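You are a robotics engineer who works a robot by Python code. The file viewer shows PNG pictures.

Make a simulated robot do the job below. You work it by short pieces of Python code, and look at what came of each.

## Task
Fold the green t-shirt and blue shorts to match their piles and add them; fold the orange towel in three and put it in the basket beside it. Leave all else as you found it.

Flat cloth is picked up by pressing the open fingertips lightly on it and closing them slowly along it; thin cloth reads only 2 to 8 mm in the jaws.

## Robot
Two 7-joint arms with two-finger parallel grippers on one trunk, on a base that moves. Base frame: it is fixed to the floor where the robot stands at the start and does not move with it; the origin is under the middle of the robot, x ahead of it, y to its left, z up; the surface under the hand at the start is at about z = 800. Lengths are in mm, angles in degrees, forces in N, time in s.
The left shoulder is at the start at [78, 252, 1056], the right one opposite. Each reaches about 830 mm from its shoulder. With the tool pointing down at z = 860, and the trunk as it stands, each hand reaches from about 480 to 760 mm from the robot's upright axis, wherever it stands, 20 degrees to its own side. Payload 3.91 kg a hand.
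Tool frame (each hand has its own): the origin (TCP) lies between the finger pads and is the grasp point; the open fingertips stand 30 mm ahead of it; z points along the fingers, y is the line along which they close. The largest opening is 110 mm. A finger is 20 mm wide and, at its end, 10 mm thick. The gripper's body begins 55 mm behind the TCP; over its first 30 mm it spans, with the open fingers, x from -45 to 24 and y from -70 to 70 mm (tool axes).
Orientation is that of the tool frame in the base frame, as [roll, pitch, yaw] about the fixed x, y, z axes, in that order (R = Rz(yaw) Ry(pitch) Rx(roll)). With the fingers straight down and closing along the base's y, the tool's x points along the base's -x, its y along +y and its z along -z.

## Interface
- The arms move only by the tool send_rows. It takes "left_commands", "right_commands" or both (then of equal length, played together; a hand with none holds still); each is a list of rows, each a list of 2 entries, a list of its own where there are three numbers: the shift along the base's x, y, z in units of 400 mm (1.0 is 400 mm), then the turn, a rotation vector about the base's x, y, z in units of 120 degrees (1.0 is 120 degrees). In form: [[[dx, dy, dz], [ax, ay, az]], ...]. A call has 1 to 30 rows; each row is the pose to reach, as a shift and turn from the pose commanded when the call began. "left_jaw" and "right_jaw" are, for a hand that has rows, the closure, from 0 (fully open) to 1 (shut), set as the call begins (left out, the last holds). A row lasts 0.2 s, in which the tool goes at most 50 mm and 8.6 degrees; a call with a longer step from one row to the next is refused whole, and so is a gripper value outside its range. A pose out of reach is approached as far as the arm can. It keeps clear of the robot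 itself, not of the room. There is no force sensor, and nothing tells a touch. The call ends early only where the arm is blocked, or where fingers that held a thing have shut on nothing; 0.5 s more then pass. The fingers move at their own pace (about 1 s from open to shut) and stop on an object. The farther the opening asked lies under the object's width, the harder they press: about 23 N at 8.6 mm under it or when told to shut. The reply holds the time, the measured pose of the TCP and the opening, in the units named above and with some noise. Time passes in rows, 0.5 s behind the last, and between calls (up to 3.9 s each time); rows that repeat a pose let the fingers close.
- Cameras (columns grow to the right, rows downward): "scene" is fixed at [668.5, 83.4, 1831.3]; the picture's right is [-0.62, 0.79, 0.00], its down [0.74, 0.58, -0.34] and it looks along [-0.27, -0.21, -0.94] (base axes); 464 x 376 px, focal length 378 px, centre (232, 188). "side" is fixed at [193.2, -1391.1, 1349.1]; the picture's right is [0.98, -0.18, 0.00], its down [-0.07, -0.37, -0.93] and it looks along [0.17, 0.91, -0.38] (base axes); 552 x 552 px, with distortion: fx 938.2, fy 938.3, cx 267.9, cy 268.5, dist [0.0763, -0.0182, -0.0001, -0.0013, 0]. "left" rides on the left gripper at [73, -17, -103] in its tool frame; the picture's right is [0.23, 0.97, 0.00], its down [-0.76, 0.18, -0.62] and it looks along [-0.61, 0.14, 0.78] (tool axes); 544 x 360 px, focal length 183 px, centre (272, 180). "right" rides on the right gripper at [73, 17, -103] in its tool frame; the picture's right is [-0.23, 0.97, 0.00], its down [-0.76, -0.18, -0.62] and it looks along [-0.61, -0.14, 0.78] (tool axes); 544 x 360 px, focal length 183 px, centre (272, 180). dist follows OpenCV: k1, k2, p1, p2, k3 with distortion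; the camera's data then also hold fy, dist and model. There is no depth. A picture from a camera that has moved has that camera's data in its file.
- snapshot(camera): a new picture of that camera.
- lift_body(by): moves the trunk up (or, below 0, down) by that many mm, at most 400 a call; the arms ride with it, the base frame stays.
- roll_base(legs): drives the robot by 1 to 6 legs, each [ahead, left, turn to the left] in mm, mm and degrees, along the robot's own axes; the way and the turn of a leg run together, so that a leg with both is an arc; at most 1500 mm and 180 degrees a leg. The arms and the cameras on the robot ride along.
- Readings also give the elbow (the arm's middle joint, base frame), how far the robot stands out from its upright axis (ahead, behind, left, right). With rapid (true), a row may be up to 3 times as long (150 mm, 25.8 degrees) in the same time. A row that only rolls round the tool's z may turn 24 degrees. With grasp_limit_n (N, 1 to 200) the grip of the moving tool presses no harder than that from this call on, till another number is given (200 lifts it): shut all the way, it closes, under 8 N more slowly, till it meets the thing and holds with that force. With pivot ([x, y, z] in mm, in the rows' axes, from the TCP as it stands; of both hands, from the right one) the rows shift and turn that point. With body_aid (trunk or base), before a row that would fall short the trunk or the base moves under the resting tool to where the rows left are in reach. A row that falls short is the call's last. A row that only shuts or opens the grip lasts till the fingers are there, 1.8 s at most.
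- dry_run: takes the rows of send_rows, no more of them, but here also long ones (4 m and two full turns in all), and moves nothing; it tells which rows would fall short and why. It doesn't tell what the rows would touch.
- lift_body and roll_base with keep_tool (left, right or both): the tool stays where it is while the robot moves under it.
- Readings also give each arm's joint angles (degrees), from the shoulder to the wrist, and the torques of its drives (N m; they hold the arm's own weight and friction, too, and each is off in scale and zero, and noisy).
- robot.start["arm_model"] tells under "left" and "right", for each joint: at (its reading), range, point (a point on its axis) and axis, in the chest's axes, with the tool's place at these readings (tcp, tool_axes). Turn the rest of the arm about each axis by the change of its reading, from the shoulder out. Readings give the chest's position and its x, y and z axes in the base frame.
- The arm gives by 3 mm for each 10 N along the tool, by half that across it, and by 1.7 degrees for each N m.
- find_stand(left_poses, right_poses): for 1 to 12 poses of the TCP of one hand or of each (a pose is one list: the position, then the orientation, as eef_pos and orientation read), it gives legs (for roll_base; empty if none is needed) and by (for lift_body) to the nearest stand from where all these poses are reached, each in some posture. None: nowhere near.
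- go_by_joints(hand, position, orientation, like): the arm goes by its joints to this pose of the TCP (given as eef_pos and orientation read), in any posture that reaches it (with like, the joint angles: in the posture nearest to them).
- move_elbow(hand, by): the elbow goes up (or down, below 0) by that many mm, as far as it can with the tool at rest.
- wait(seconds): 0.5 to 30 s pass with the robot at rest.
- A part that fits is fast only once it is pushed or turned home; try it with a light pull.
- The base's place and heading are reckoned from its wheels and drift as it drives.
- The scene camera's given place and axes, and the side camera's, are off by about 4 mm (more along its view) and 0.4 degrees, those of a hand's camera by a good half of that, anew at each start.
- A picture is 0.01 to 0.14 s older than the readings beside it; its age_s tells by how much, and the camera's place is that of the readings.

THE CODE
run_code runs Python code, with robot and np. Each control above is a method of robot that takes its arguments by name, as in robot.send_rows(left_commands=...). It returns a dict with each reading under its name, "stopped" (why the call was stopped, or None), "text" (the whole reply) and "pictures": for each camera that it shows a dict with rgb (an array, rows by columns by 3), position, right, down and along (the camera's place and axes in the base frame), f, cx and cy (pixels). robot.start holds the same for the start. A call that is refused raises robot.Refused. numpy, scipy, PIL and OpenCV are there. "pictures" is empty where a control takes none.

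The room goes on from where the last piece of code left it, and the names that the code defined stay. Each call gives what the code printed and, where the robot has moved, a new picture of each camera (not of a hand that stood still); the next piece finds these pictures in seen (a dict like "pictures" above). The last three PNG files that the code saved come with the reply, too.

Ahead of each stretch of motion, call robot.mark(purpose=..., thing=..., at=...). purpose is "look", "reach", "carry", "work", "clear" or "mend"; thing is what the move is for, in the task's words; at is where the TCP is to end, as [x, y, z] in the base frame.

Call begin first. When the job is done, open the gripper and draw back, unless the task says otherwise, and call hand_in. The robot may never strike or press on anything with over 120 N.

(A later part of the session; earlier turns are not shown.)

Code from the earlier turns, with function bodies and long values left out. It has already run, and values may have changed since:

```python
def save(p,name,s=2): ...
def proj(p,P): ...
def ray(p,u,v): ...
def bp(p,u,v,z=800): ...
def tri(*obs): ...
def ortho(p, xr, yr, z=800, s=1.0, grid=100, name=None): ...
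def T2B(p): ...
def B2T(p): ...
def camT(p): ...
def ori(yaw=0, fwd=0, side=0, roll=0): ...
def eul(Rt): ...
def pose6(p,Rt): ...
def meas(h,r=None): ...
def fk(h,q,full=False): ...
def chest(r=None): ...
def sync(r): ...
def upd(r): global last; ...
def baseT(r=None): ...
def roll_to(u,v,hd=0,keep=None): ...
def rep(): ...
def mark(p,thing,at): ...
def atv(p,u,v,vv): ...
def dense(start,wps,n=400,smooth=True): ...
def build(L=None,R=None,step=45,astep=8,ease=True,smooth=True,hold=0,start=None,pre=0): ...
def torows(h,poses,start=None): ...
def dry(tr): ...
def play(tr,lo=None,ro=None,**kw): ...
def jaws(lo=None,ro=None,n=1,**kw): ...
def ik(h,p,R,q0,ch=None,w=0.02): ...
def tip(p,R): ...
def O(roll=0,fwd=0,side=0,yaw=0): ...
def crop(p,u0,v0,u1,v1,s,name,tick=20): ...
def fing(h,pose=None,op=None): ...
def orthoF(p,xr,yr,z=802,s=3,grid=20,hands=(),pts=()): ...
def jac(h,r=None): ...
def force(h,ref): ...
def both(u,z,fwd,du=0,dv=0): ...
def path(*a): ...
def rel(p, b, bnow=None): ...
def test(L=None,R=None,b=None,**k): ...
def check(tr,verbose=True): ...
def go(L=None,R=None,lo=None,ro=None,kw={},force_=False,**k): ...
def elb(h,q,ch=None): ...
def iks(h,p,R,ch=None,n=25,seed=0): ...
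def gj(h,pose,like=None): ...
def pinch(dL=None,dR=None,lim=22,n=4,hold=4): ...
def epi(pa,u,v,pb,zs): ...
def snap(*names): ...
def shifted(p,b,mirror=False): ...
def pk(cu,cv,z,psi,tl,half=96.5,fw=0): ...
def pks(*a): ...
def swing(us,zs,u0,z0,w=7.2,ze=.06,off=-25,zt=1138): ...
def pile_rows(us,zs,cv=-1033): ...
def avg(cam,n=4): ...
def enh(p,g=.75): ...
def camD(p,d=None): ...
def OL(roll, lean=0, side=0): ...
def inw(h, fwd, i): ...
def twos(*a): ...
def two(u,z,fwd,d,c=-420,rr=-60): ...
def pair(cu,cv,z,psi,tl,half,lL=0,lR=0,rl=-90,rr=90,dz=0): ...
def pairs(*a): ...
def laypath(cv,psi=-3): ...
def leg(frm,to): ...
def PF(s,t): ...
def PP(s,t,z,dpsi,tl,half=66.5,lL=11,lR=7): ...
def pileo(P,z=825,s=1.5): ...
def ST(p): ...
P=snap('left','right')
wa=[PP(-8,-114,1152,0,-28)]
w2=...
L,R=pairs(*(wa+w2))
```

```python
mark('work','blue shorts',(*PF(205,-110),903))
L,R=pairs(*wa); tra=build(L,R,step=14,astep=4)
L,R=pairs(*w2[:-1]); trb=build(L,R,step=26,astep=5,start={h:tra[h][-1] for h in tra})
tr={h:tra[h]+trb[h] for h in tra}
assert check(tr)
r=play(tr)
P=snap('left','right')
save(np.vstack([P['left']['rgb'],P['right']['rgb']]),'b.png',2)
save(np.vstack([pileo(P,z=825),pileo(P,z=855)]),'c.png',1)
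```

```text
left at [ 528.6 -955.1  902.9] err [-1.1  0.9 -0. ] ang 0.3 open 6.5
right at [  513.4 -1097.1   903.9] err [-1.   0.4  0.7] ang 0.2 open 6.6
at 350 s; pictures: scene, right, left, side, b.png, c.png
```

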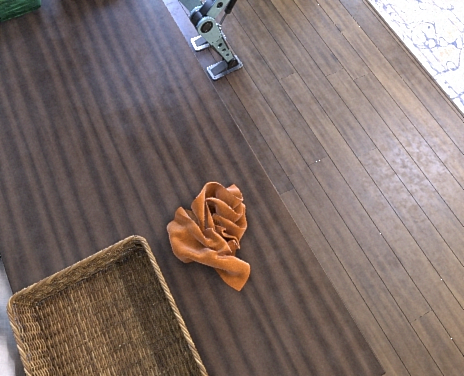

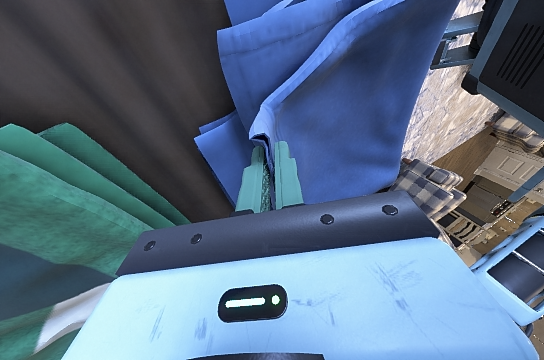

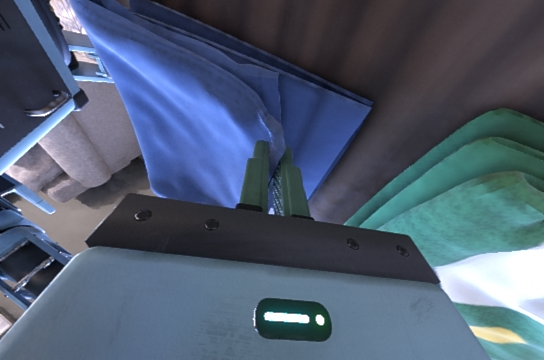

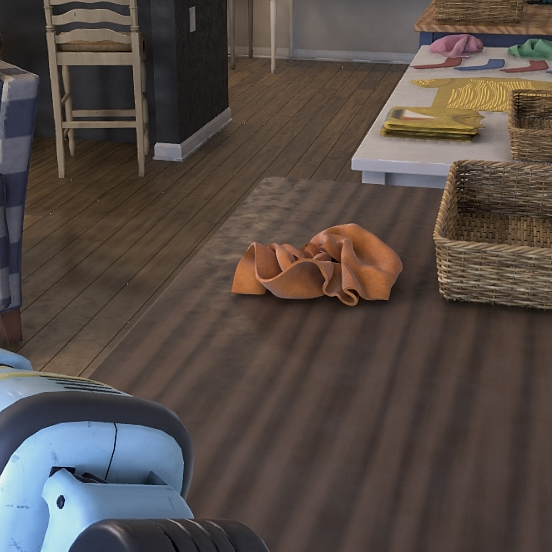

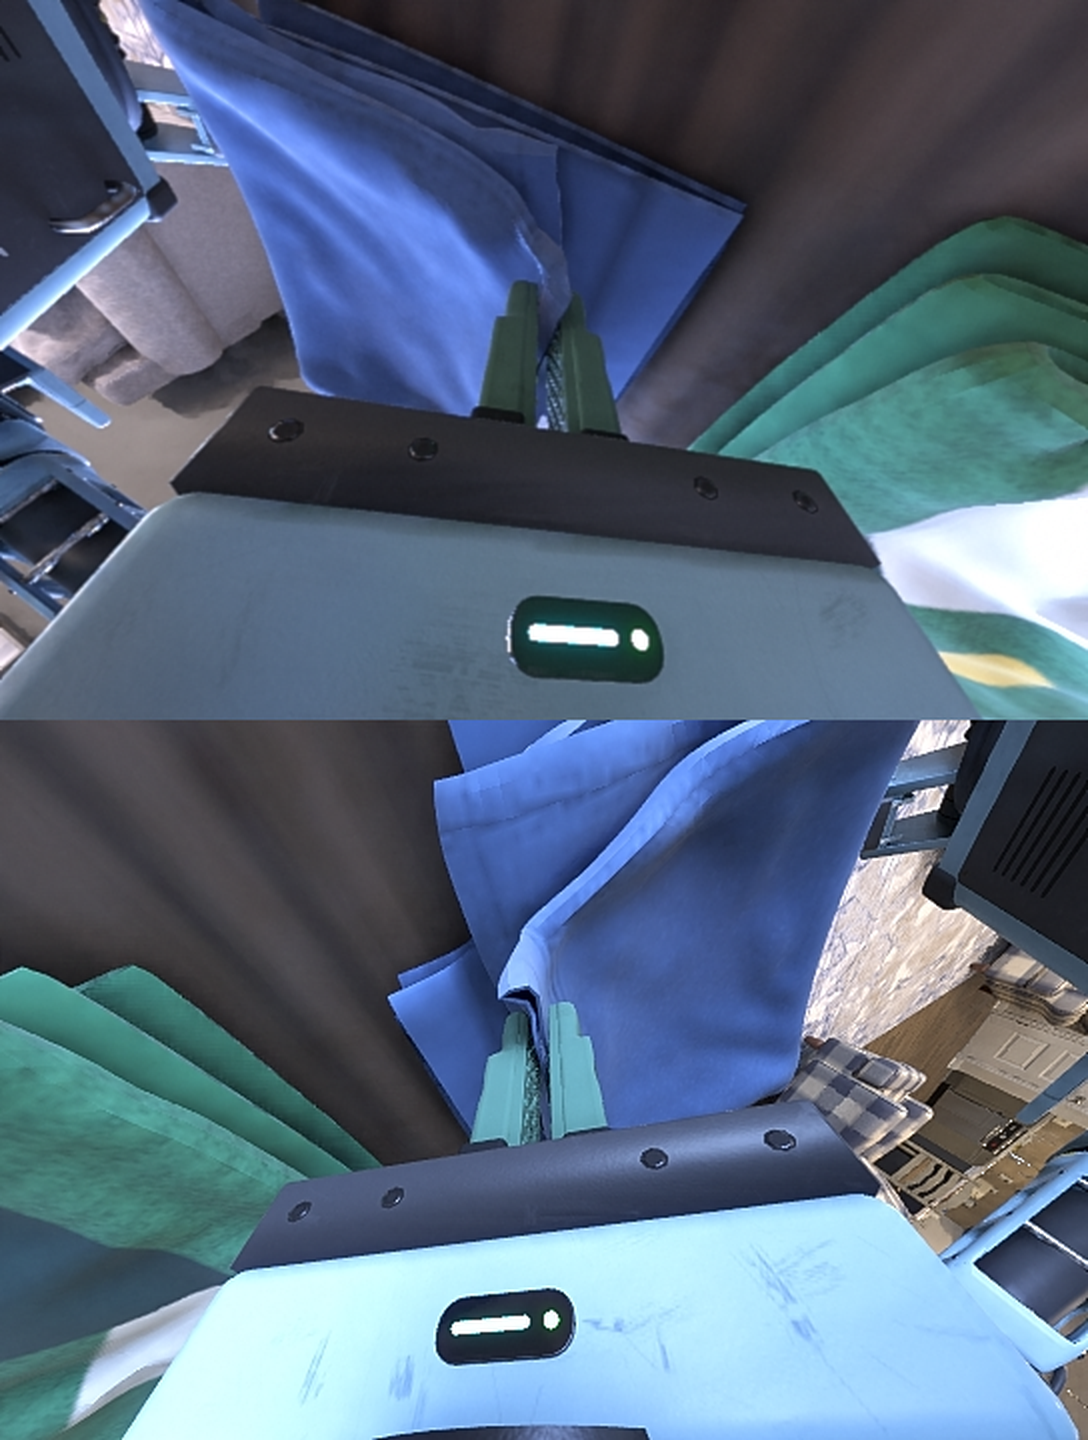

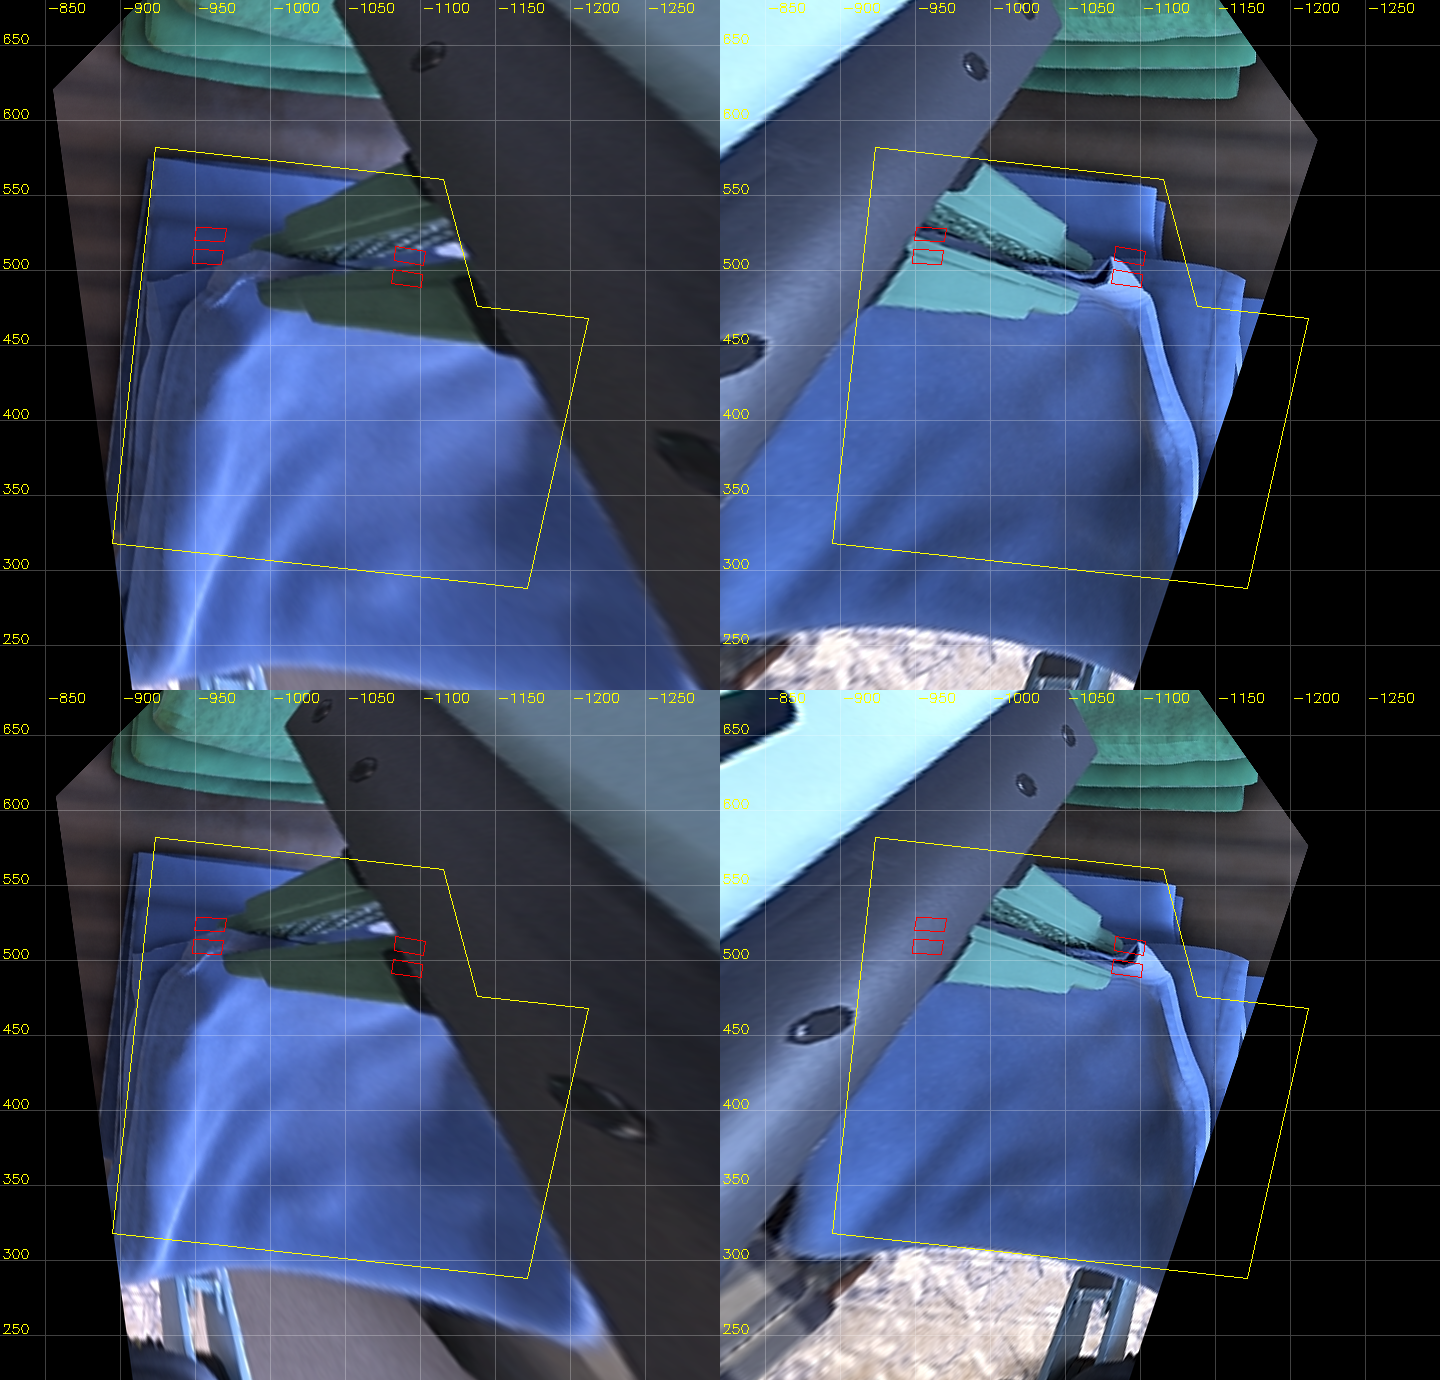

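```python
L,R=pairs(PP(222,-108,850,0,-25)); test(L,R)
rel_=[PP(222,-108,850,0,-25),PP(245,-108,850,0,-15),PP(264,-108,853,0,-5),PP(266,-108,900,0,0,75),PP(225,-112,1000,0,8,105,8,8)]
L,R=pairs(*rel_); test(L,R)
```

```text
None every row is in reach
None every row is in reach
at 350 s; pictures: scene, side
```

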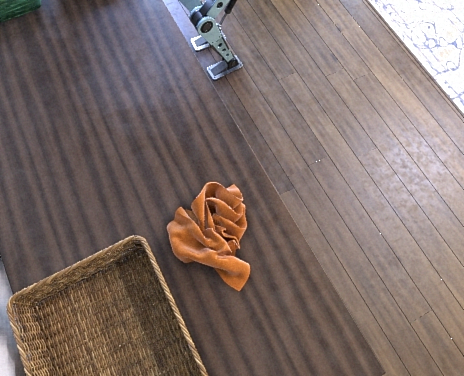

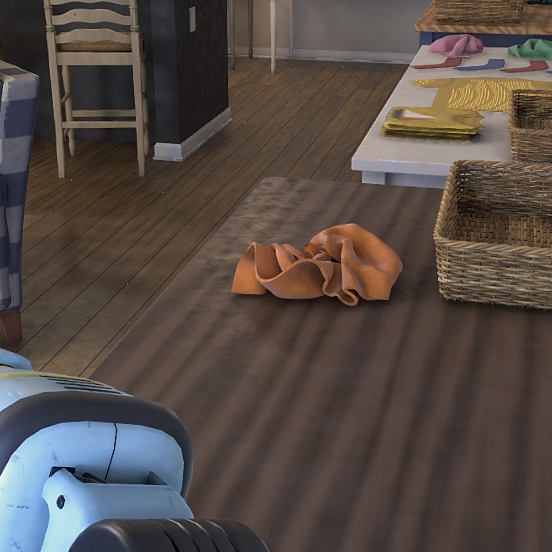

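```python
mark('work','blue shorts',(*PF(222,-108),877))
L,R=pairs(rel_[0]); go(L,R,step=16)
mark('clear','blue shorts',(*PF(225,-112),1030))
jaws(30,30)
L,R=pairs(*rel_[1:]); go(L,R,step=25,astep=6)
P=snap('left','right')
save(np.vstack([P['left']['rgb'],P['right']['rgb']]),'b.png',2)
save(np.vstack([pileo(P,z=830),pileo(P,z=850)]),'c.png',1)
```

```text
left at [ 545.9 -955.2  876.8] err [-1.3  0.7  0.1] ang 0.4 open 6.5
right at [  530.8 -1097.2   877.6] err [-1.1  0.3  0.6] ang 0.2 open 6.6
left at [ 546.2 -954.8  876.7] err [-1.   1.1  0. ] ang 0.4 open 30.4
right at [  531.  -1097.3   877.5] err [-1.   0.1  0.5] ang 0.3 open 29.8
left at [ 536.8 -921.  1029.8] err [-0.5  0.7  0.4] ang 0.2 open 30.4
right at [  513.4 -1138.3  1029.8] err [-0.3  0.4  0.4] ang 0.1 open 29.8
at 354 s; pictures: scene, right, left, side, b.png, c.png
```

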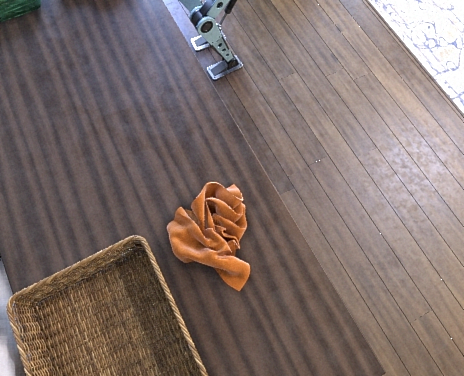

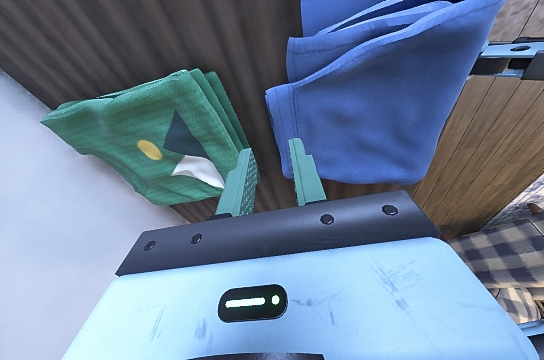

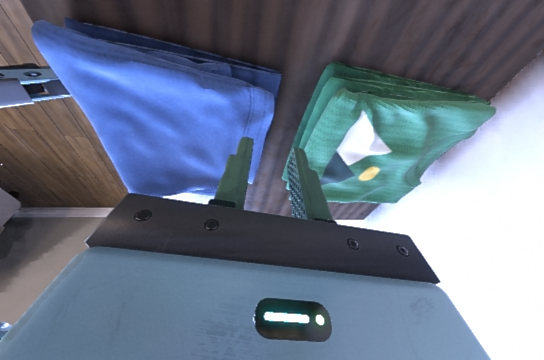

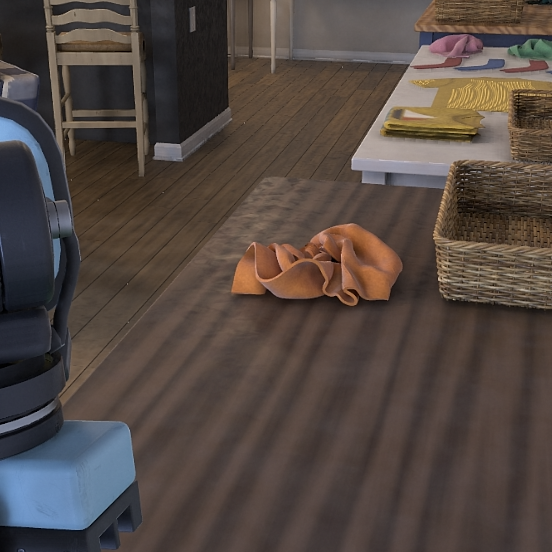

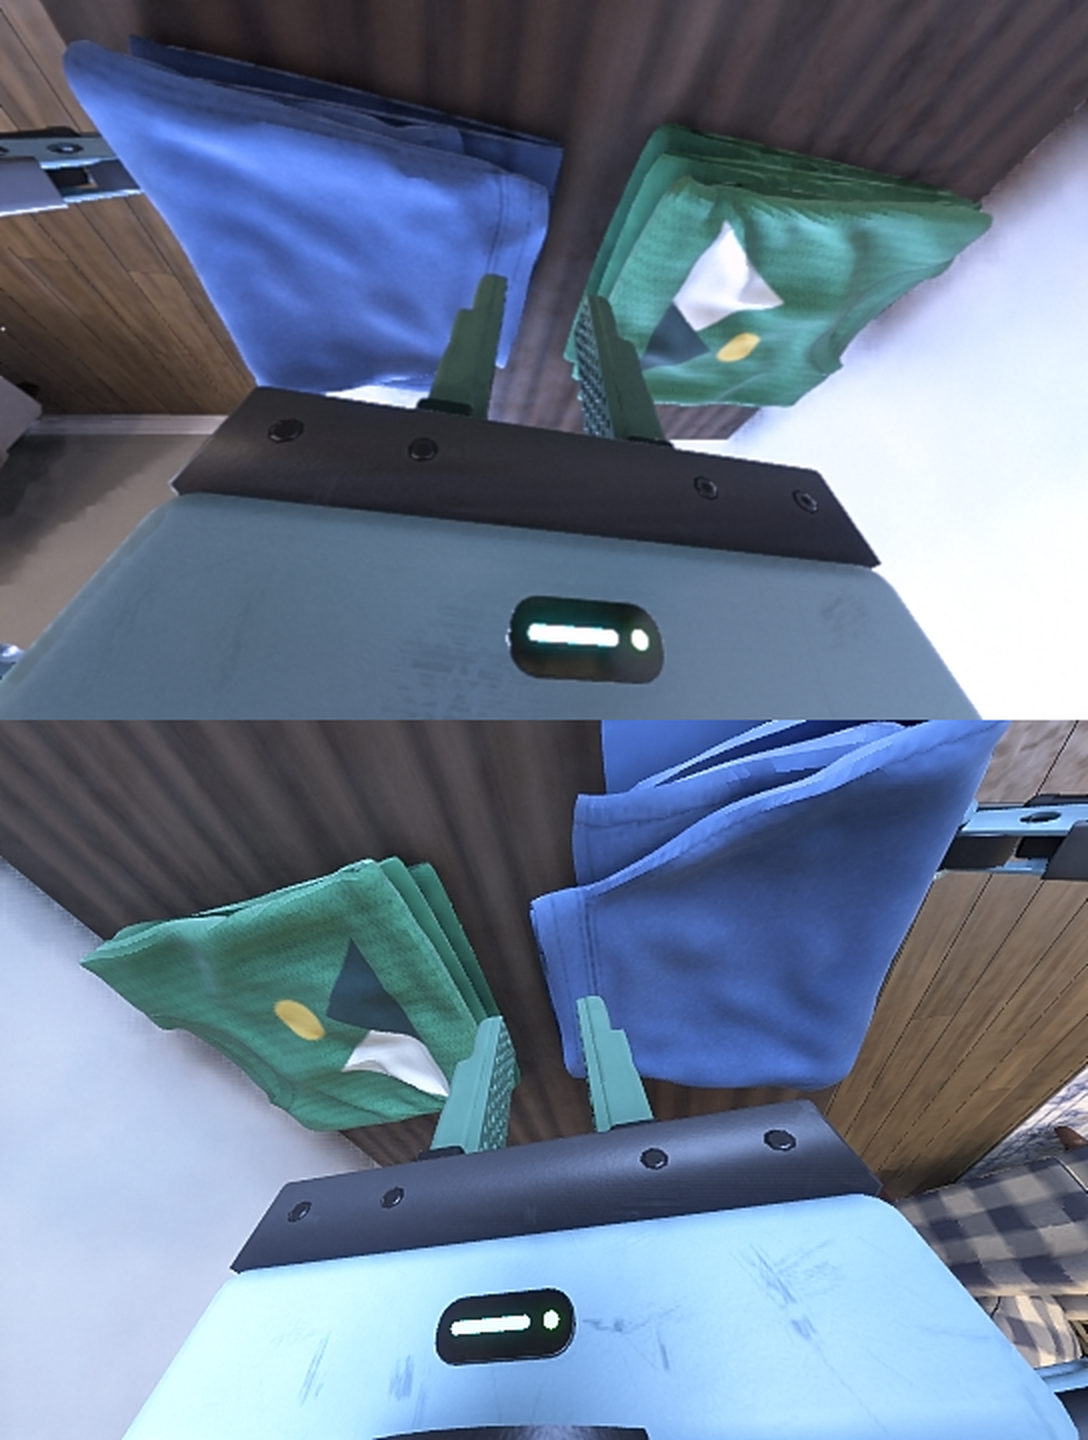

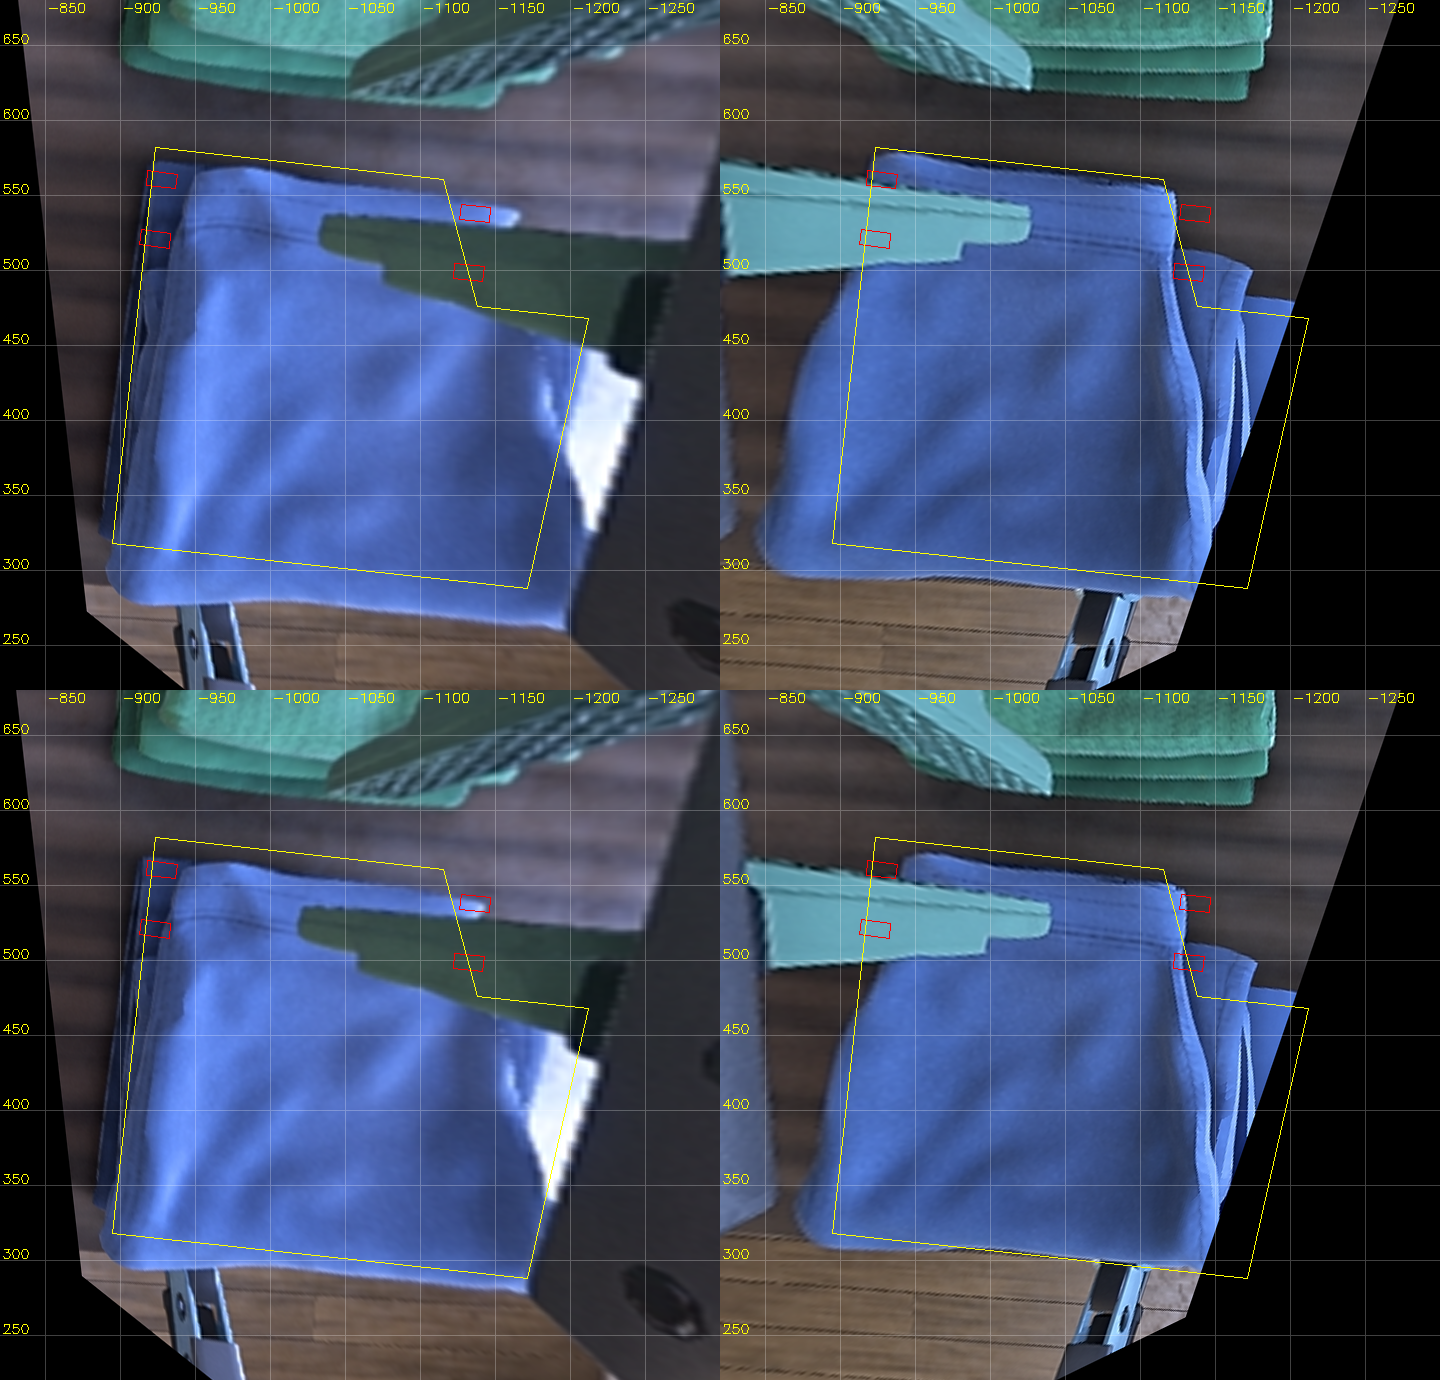

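```python
cl=camT(P['left']); cr=camT(P['right'])
PL=avg('left',4); PR=avg('right',4)
crop(enh(PL,0.9),20,0,300,210,4,'a.png'); crop(PR,250,0,520,210,4,'b.png')
for nm,a,b in [('waist left',(273,94),(284,176)),('waist right',(252,184),(266,90)),('near left',(34,26),(414,180))]:
    X,e=tri((cl,*a),(cr,*b)); print(nm,ST(X),np.round(e,1))
```

```text
waist left [253. -24. 843.] [6. 6.]
waist right [ 246. -213.  859.] [3.2 3.2]
near left [  3.   5. 860.] [7.7 7.7]
at 354 s; pictures: a.png, b.png
```

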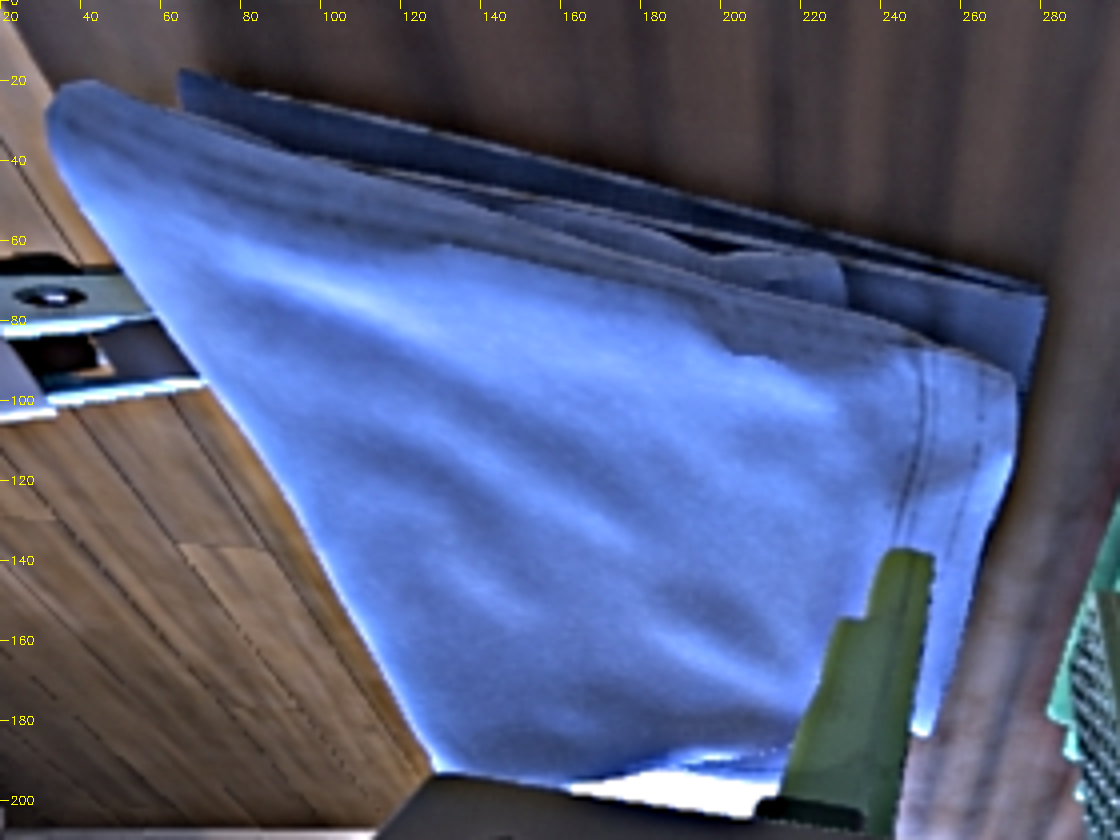

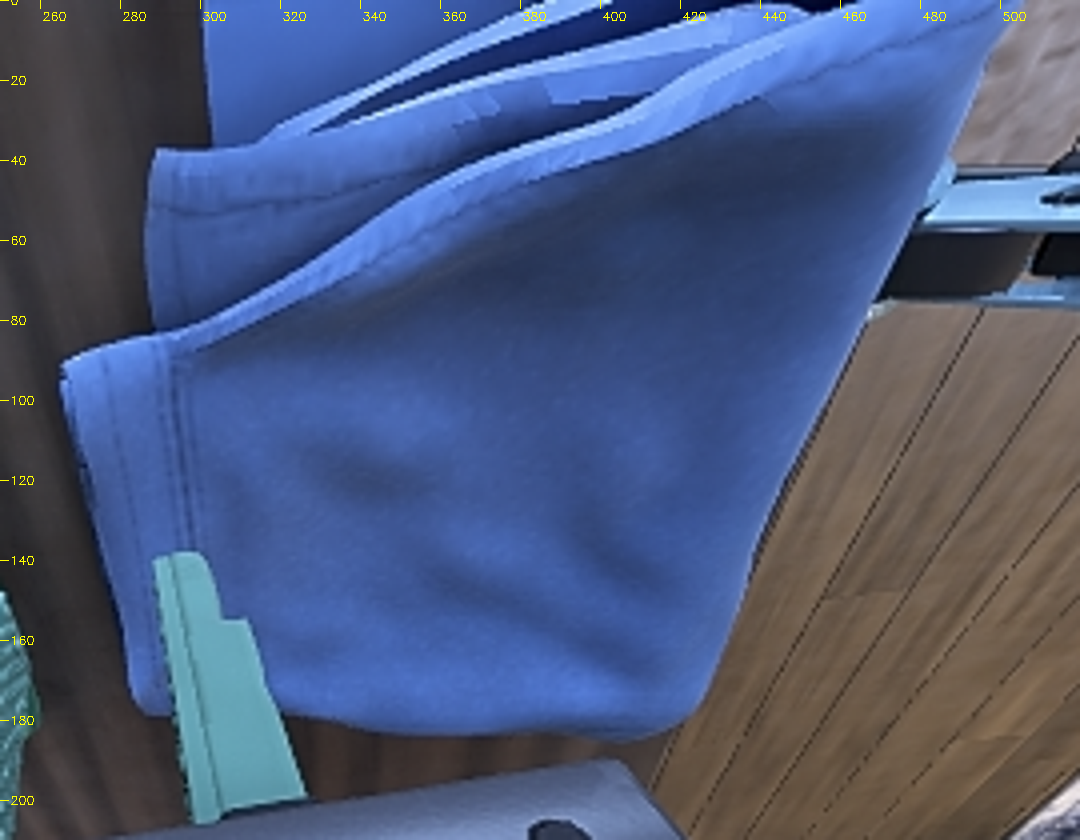

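```python
SC=avg('scene',10); SD=avg('side',8)
crop(enh(SC,0.9),155,170,265,300,8,'a.png',tick=10); crop(enh(SD,0.9),220,210,415,320,6,'b.png',tick=10)
save(ortho(camT(SC),(280,1100),(-300,660),z=800,s=1.2,grid=100),'c.png',1)
```

```text
at 354 s; pictures: a.png, b.png, c.png
```

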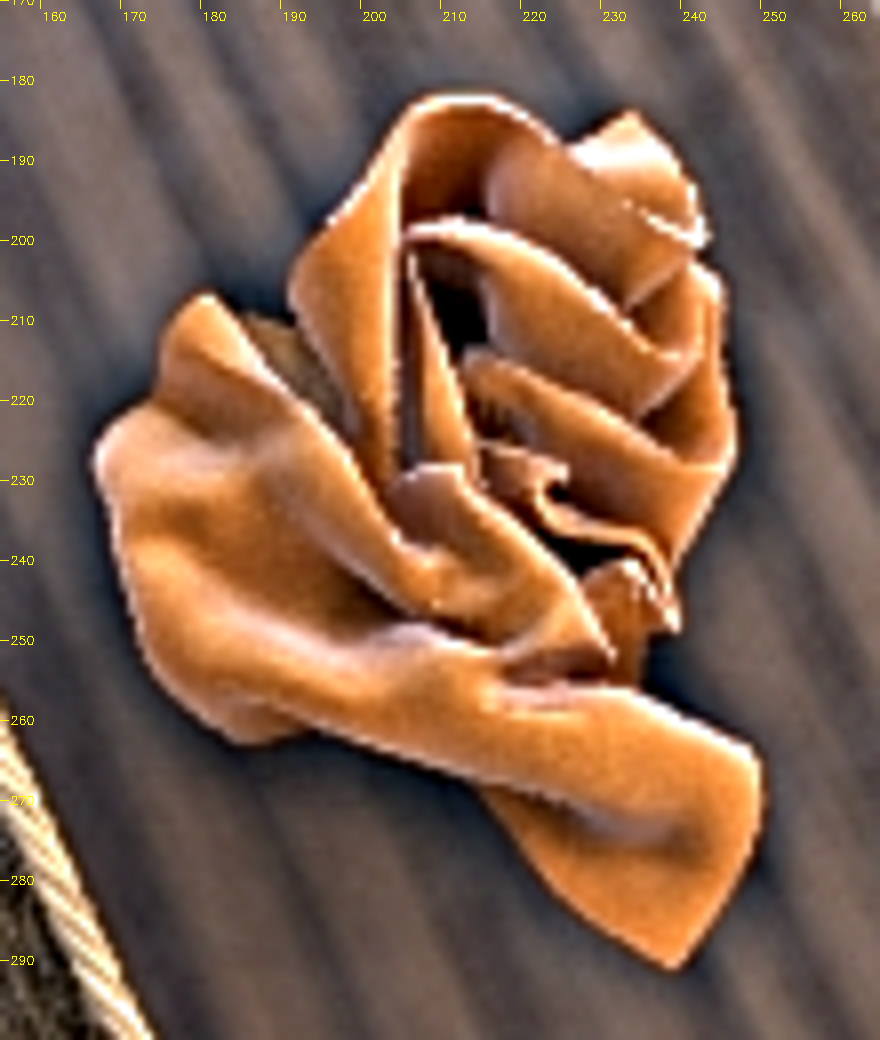

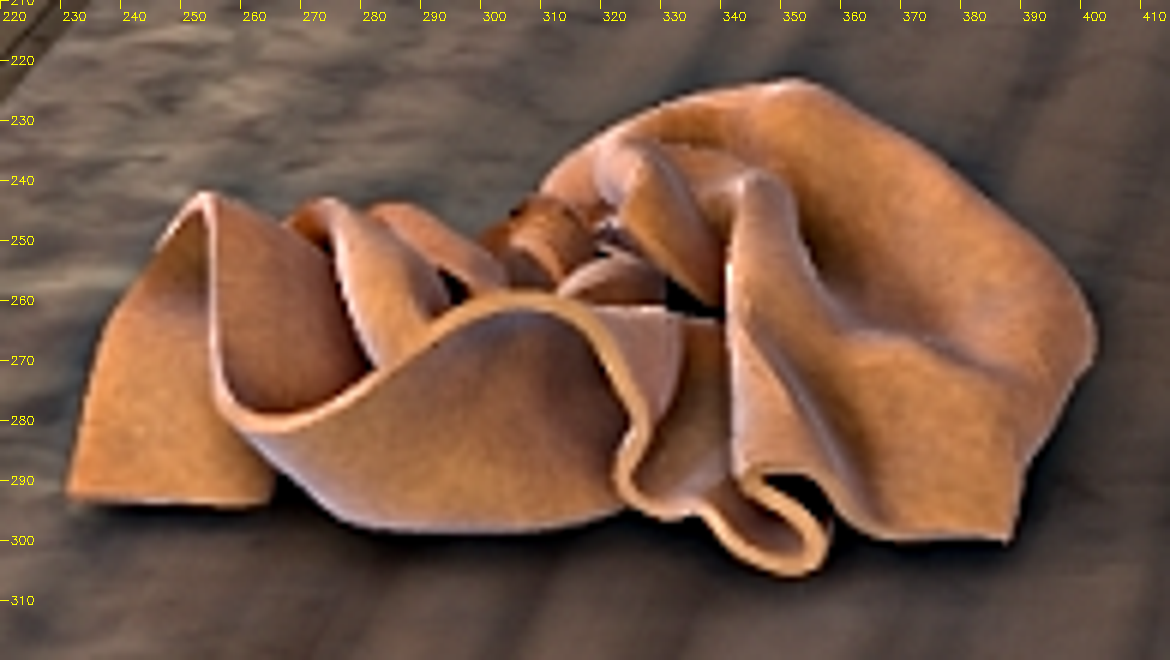

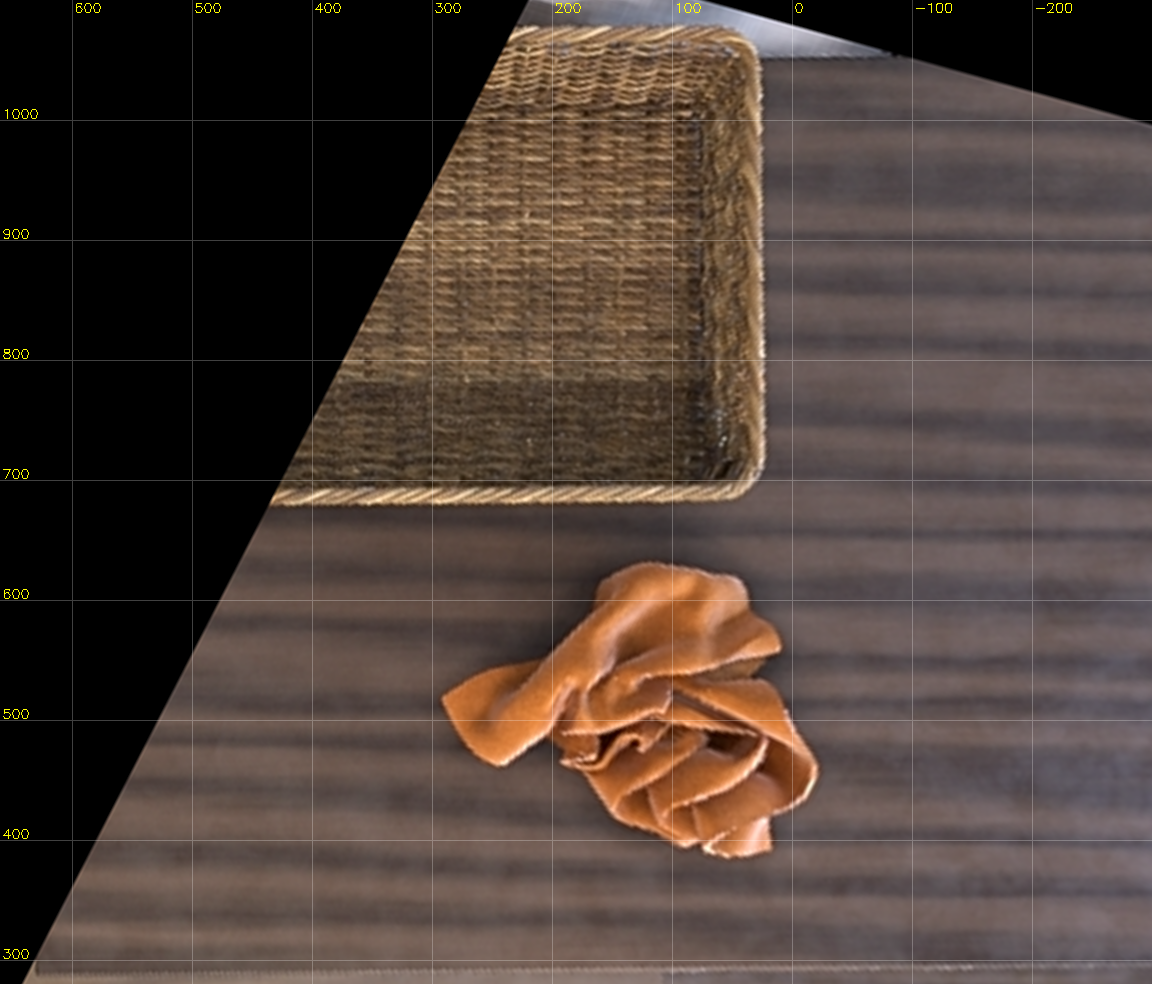

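```python
cs=camT(SD); cc=camT(SC)
# edge polyline in the scene picture
sc=np.array([(234,184),(239,190),(242,197),(243,200.5),(238,199),(232,194.5),(226,189),(221,184.5),(215,182.3),(209,182.7),(205,186),(201,193),(196,199),(191.5,205),(191,209),(186,210),(181,207),(177,211),(175,217),(173,221),(168,225)],float)
sd=np.array([(231,293),(236,270),(246,250),(254,242),(255,258),(256,273),(262,281),(275,279),(290,266),(305,260),(318,265),(326,280),(323,289),(330,295),(337,295),(345,303),(353,304),(357,299),(352,293),(344,289),(352,288),(358,292),(363,298),(375,300),(388,300)],float)
def dens(a,n=12): 
    return np.vstack([np.linspace(a[i],a[i+1],n,endpoint=False) for i in range(len(a)-1)]+[a[-1:]])
scd=dens(sc); E=[]
for p in sd:
    res=[tri((cs,*p),(cc,*q)) for q in scd]
    ok=[(r[1][0],i,r[0]) for i,r in enumerate(res) if 795<r[0][2]<900]
    e,i,X=min(ok,key=lambda x:x[0]); E.append(X); print(p,scd[i].round(1),X.round(),round(e,1))
E=np.array(E); print('len',np.linalg.norm(np.diff(E,axis=0),axis=1).sum())
print('A',bp(cs,231,293,801),'edge2 end',bp(cs,265,294,801),'B',bp(cs,388,300,801),bp(cs,363,299,801))
crop(SD,420,140,552,320,6,'b.png',tick=10)
```

```text
[231. 293.] [235.2 185.5] [393.  22. 795.] 2.4
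[236. 270.] [241.  194.7] [392.  60. 816.] 0.1
[246. 250.] [242.2 200.2] [401.  83. 840.] 0.1
[254. 242.] [234.5 196.4] [418.  69. 860.] 0.1
[255. 258.] [224.3 187.5] [429.  31. 850.] 0.0
[256. 273.] [218.5 183.6] [437.   8. 837.] 0.1
[262. 281.] [212.5 182.5] [449.  -5. 831.] 0.2
[275. 279.] [206.7 184.6] [468.  -4. 836.] 0.1
[290. 266.] [202.7 190.1] [486.  11. 851.] 0.1
[305. 260.] [198.5 196. ] [504.  23. 857.] 0.3
[318. 265.] [193.8 202. ] [522.  30. 849.] 0.1
[326. 280.] [191.2 207. ] [534.  32. 826.] 0.1
[323. 289.] [191.4 205.7] [531.  25. 815.] 0.0
[330. 295.] [189.3 209.3] [541.  29. 805.] 0.1
[337. 295.] [184.8 209.2] [552.  24. 808.] 0.1
[345. 303.] [179.3 208.7] [565.  13. 802.] 0.3
[353. 304.] [176.7 212. ] [576.  18. 799.] 0.2
[357. 299.] [175.8 214.5] [580.  25. 804.] 0.2
[352. 293.] [177. 211.] [573.  21. 815.] 0.0
[344. 289.] [180. 208.] [562.  19. 821.] 0.1
[352. 288.] [177. 211.] [573.  23. 822.] 0.3
[358. 292.] [175.8 214.5] [581.  28. 814.] 0.2
[363. 298.] [174.5 218. ] [588.  32. 804.] 0.2
[375. 300.] [170.5 223. ] [604.  39. 799.] 0.1
[388. 300.] [168. 225.] [617.  42. 800.] 4.7
len 486.9273387809618
A [398.9   9.  801. ] edge2 end [447.5  17.6 801. ] B [622.3  40.4 801. ] [587.4  35.  801. ]
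at 354 s; pictures: b.png
```

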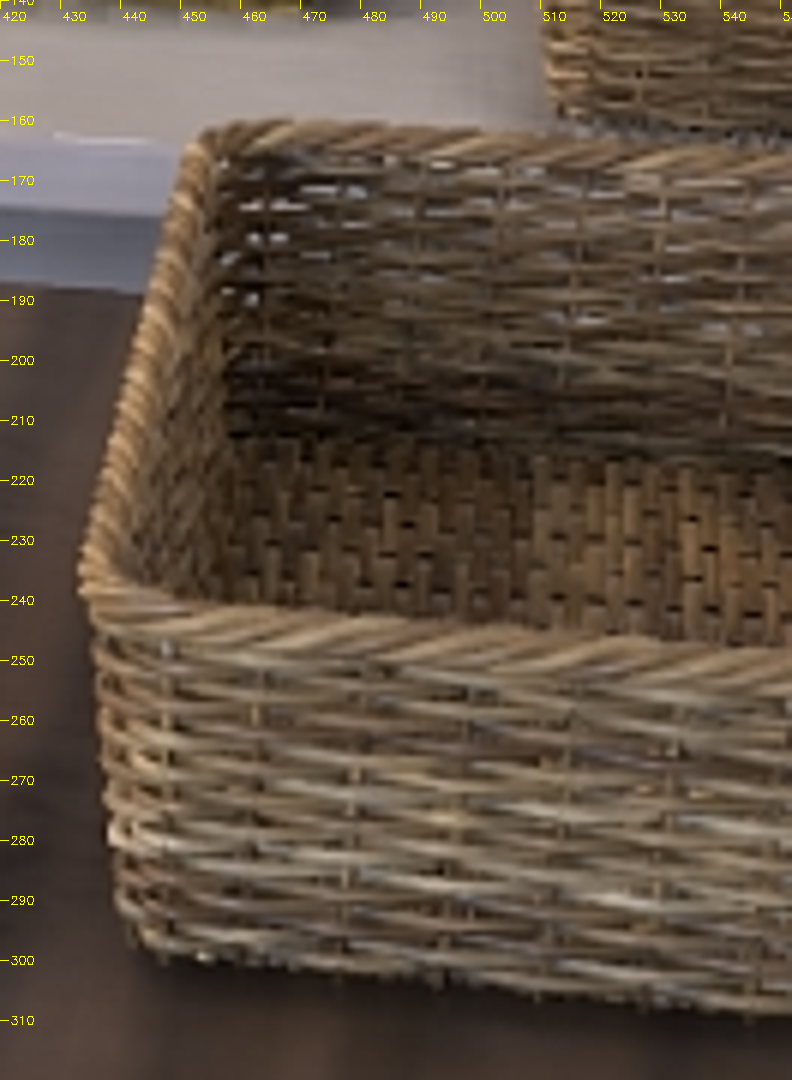

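```python
X,e=tri((cs,437,240),(cc,139,239)); print('near right rim corner',X,e)
zr=X[2]
for z in (900,910,920): print(z,'rim near-left',bp(cs,455,163,z),'rim near-right',bp(cs,437,240,z),'scene near-right',bp(cc,139,239,z),'far right',bp(cc,11,300,z))
print('floor far-left line',bp(cs,458,213,808),bp(cs,550,217,808),'foot',bp(cs,445,299,800),bp(cs,550,308,800))
save(ortho(camT(SC),(640,1100),(0,560),z=910,s=2,grid=50),'a.png',1)
save(ortho(camT(SC),(640,1100),(0,560),z=808,s=2,grid=50),'c.png',1)
```

```text
near right rim corner [686.1  67.8 888.1] [3.151179640952956, 3.151179640952775]
900 rim near-left [682.6 425.  900. ] rim near-right [684.9  34.4 900. ] scene near-right [687.8  71.6 900. ] far right [1013.2   68.7  900. ]
910 rim near-left [684.3 389.2 910. ] rim near-right [686.5   7.3 910. ] scene near-right [686.5  74.7 910. ] far right [1008.4   71.8  910. ]
920 rim near-left [685.9 353.4 920. ] rim near-right [688.1 -19.9 920. ] scene near-right [685.3  77.7 920. ] far right [1003.7   74.8  920. ]
floor far-left line [694.5 430.3 808. ] [850.4 446.7 808. ] foot [700.3  66.2 800. ] [843.4  71.3 800. ]
at 354 s; pictures: a.png, c.png
```

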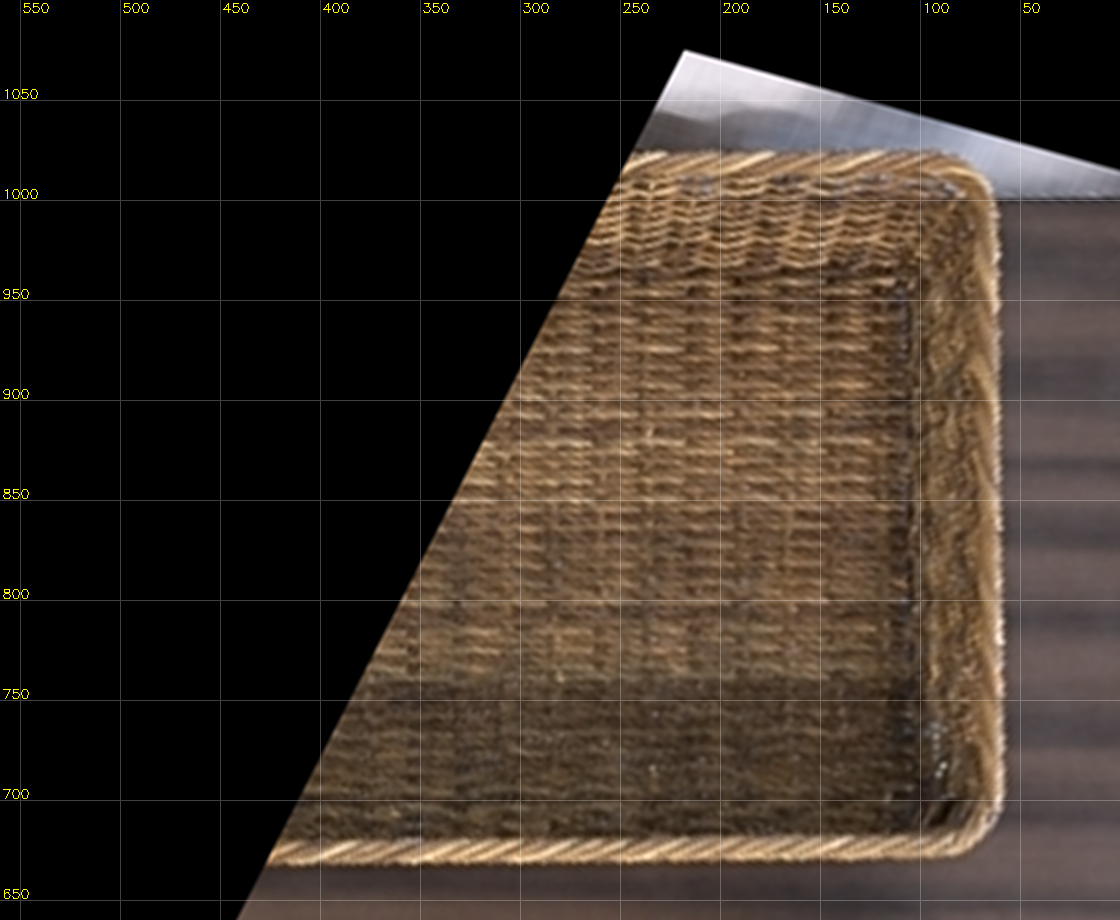

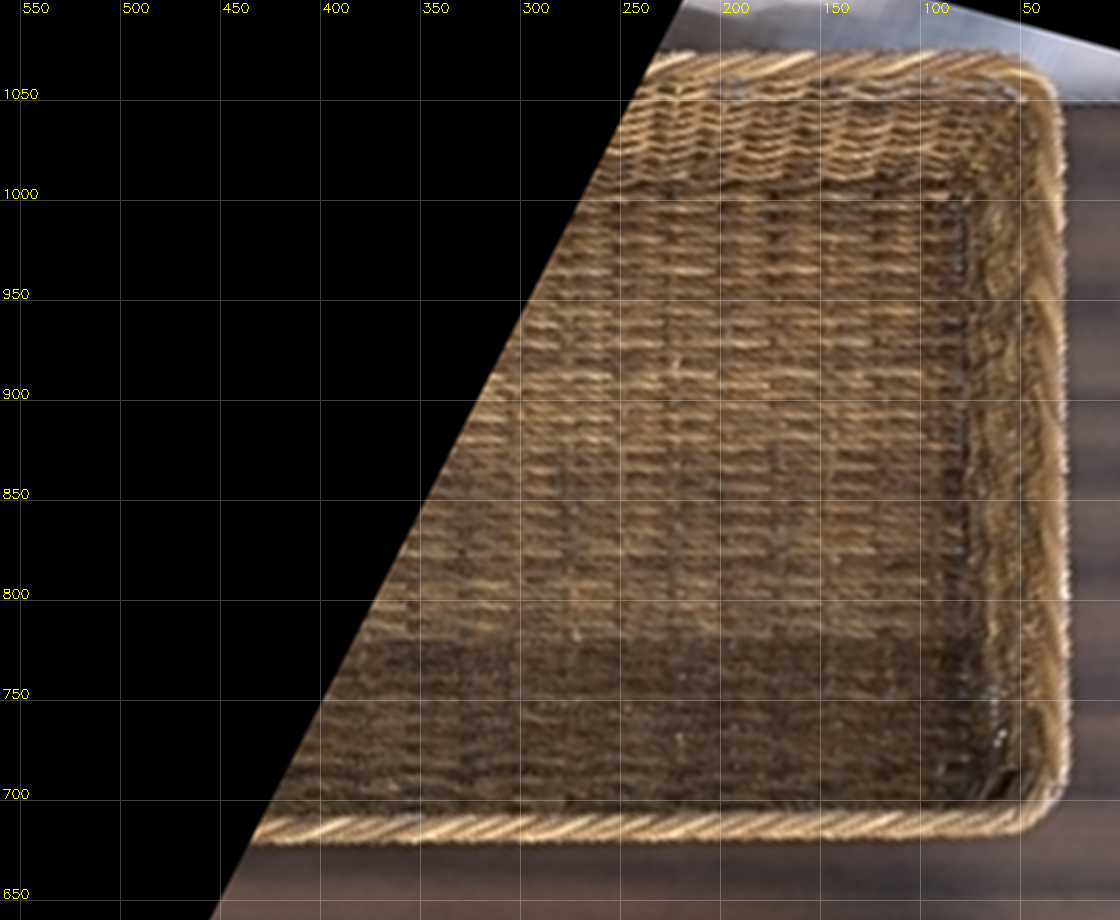

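```python
lg=leg((-33,-1005,-0.3),(70,150,3)); print(lg)
mark('reach','orange towel',(650,165,1030))
r=upd(robot.roll_base(legs=[lg])); sync(r); print(r['stopped'])
rep()
P=snap('scene','side','left','right')
save(np.vstack([P['left']['rgb'],P['right']['rgb']]),'b.png',2)
```

```text
[130.20093434227468, 1152.4120310877463, 3.3]
None
left [ 716.5  252.2 1029.5] z [ 0.1 -0.1 -1. ] y [ 1.  -0.1  0.1] open 30.4 q [137, 26, -84, 79, 99, -93, -37] elb [ 508.  515. 1136.]
right [ 701.4   34.1 1029.5] z [ 0.1  0.1 -1. ] y [-1.   0.1 -0.1] open 29.8 q [136, 25, -83, 81, 98, -93, -31] elb [ 485. -221. 1135.]
t 364.9 base [114.7 157.5  -2. ] chest [ 176.  156. 1067.] out [650.0, 310.0, 440.0, 440.0] trunk [-319.0, 195.0]
at 365 s; pictures: scene, right, left, side, b.png
```

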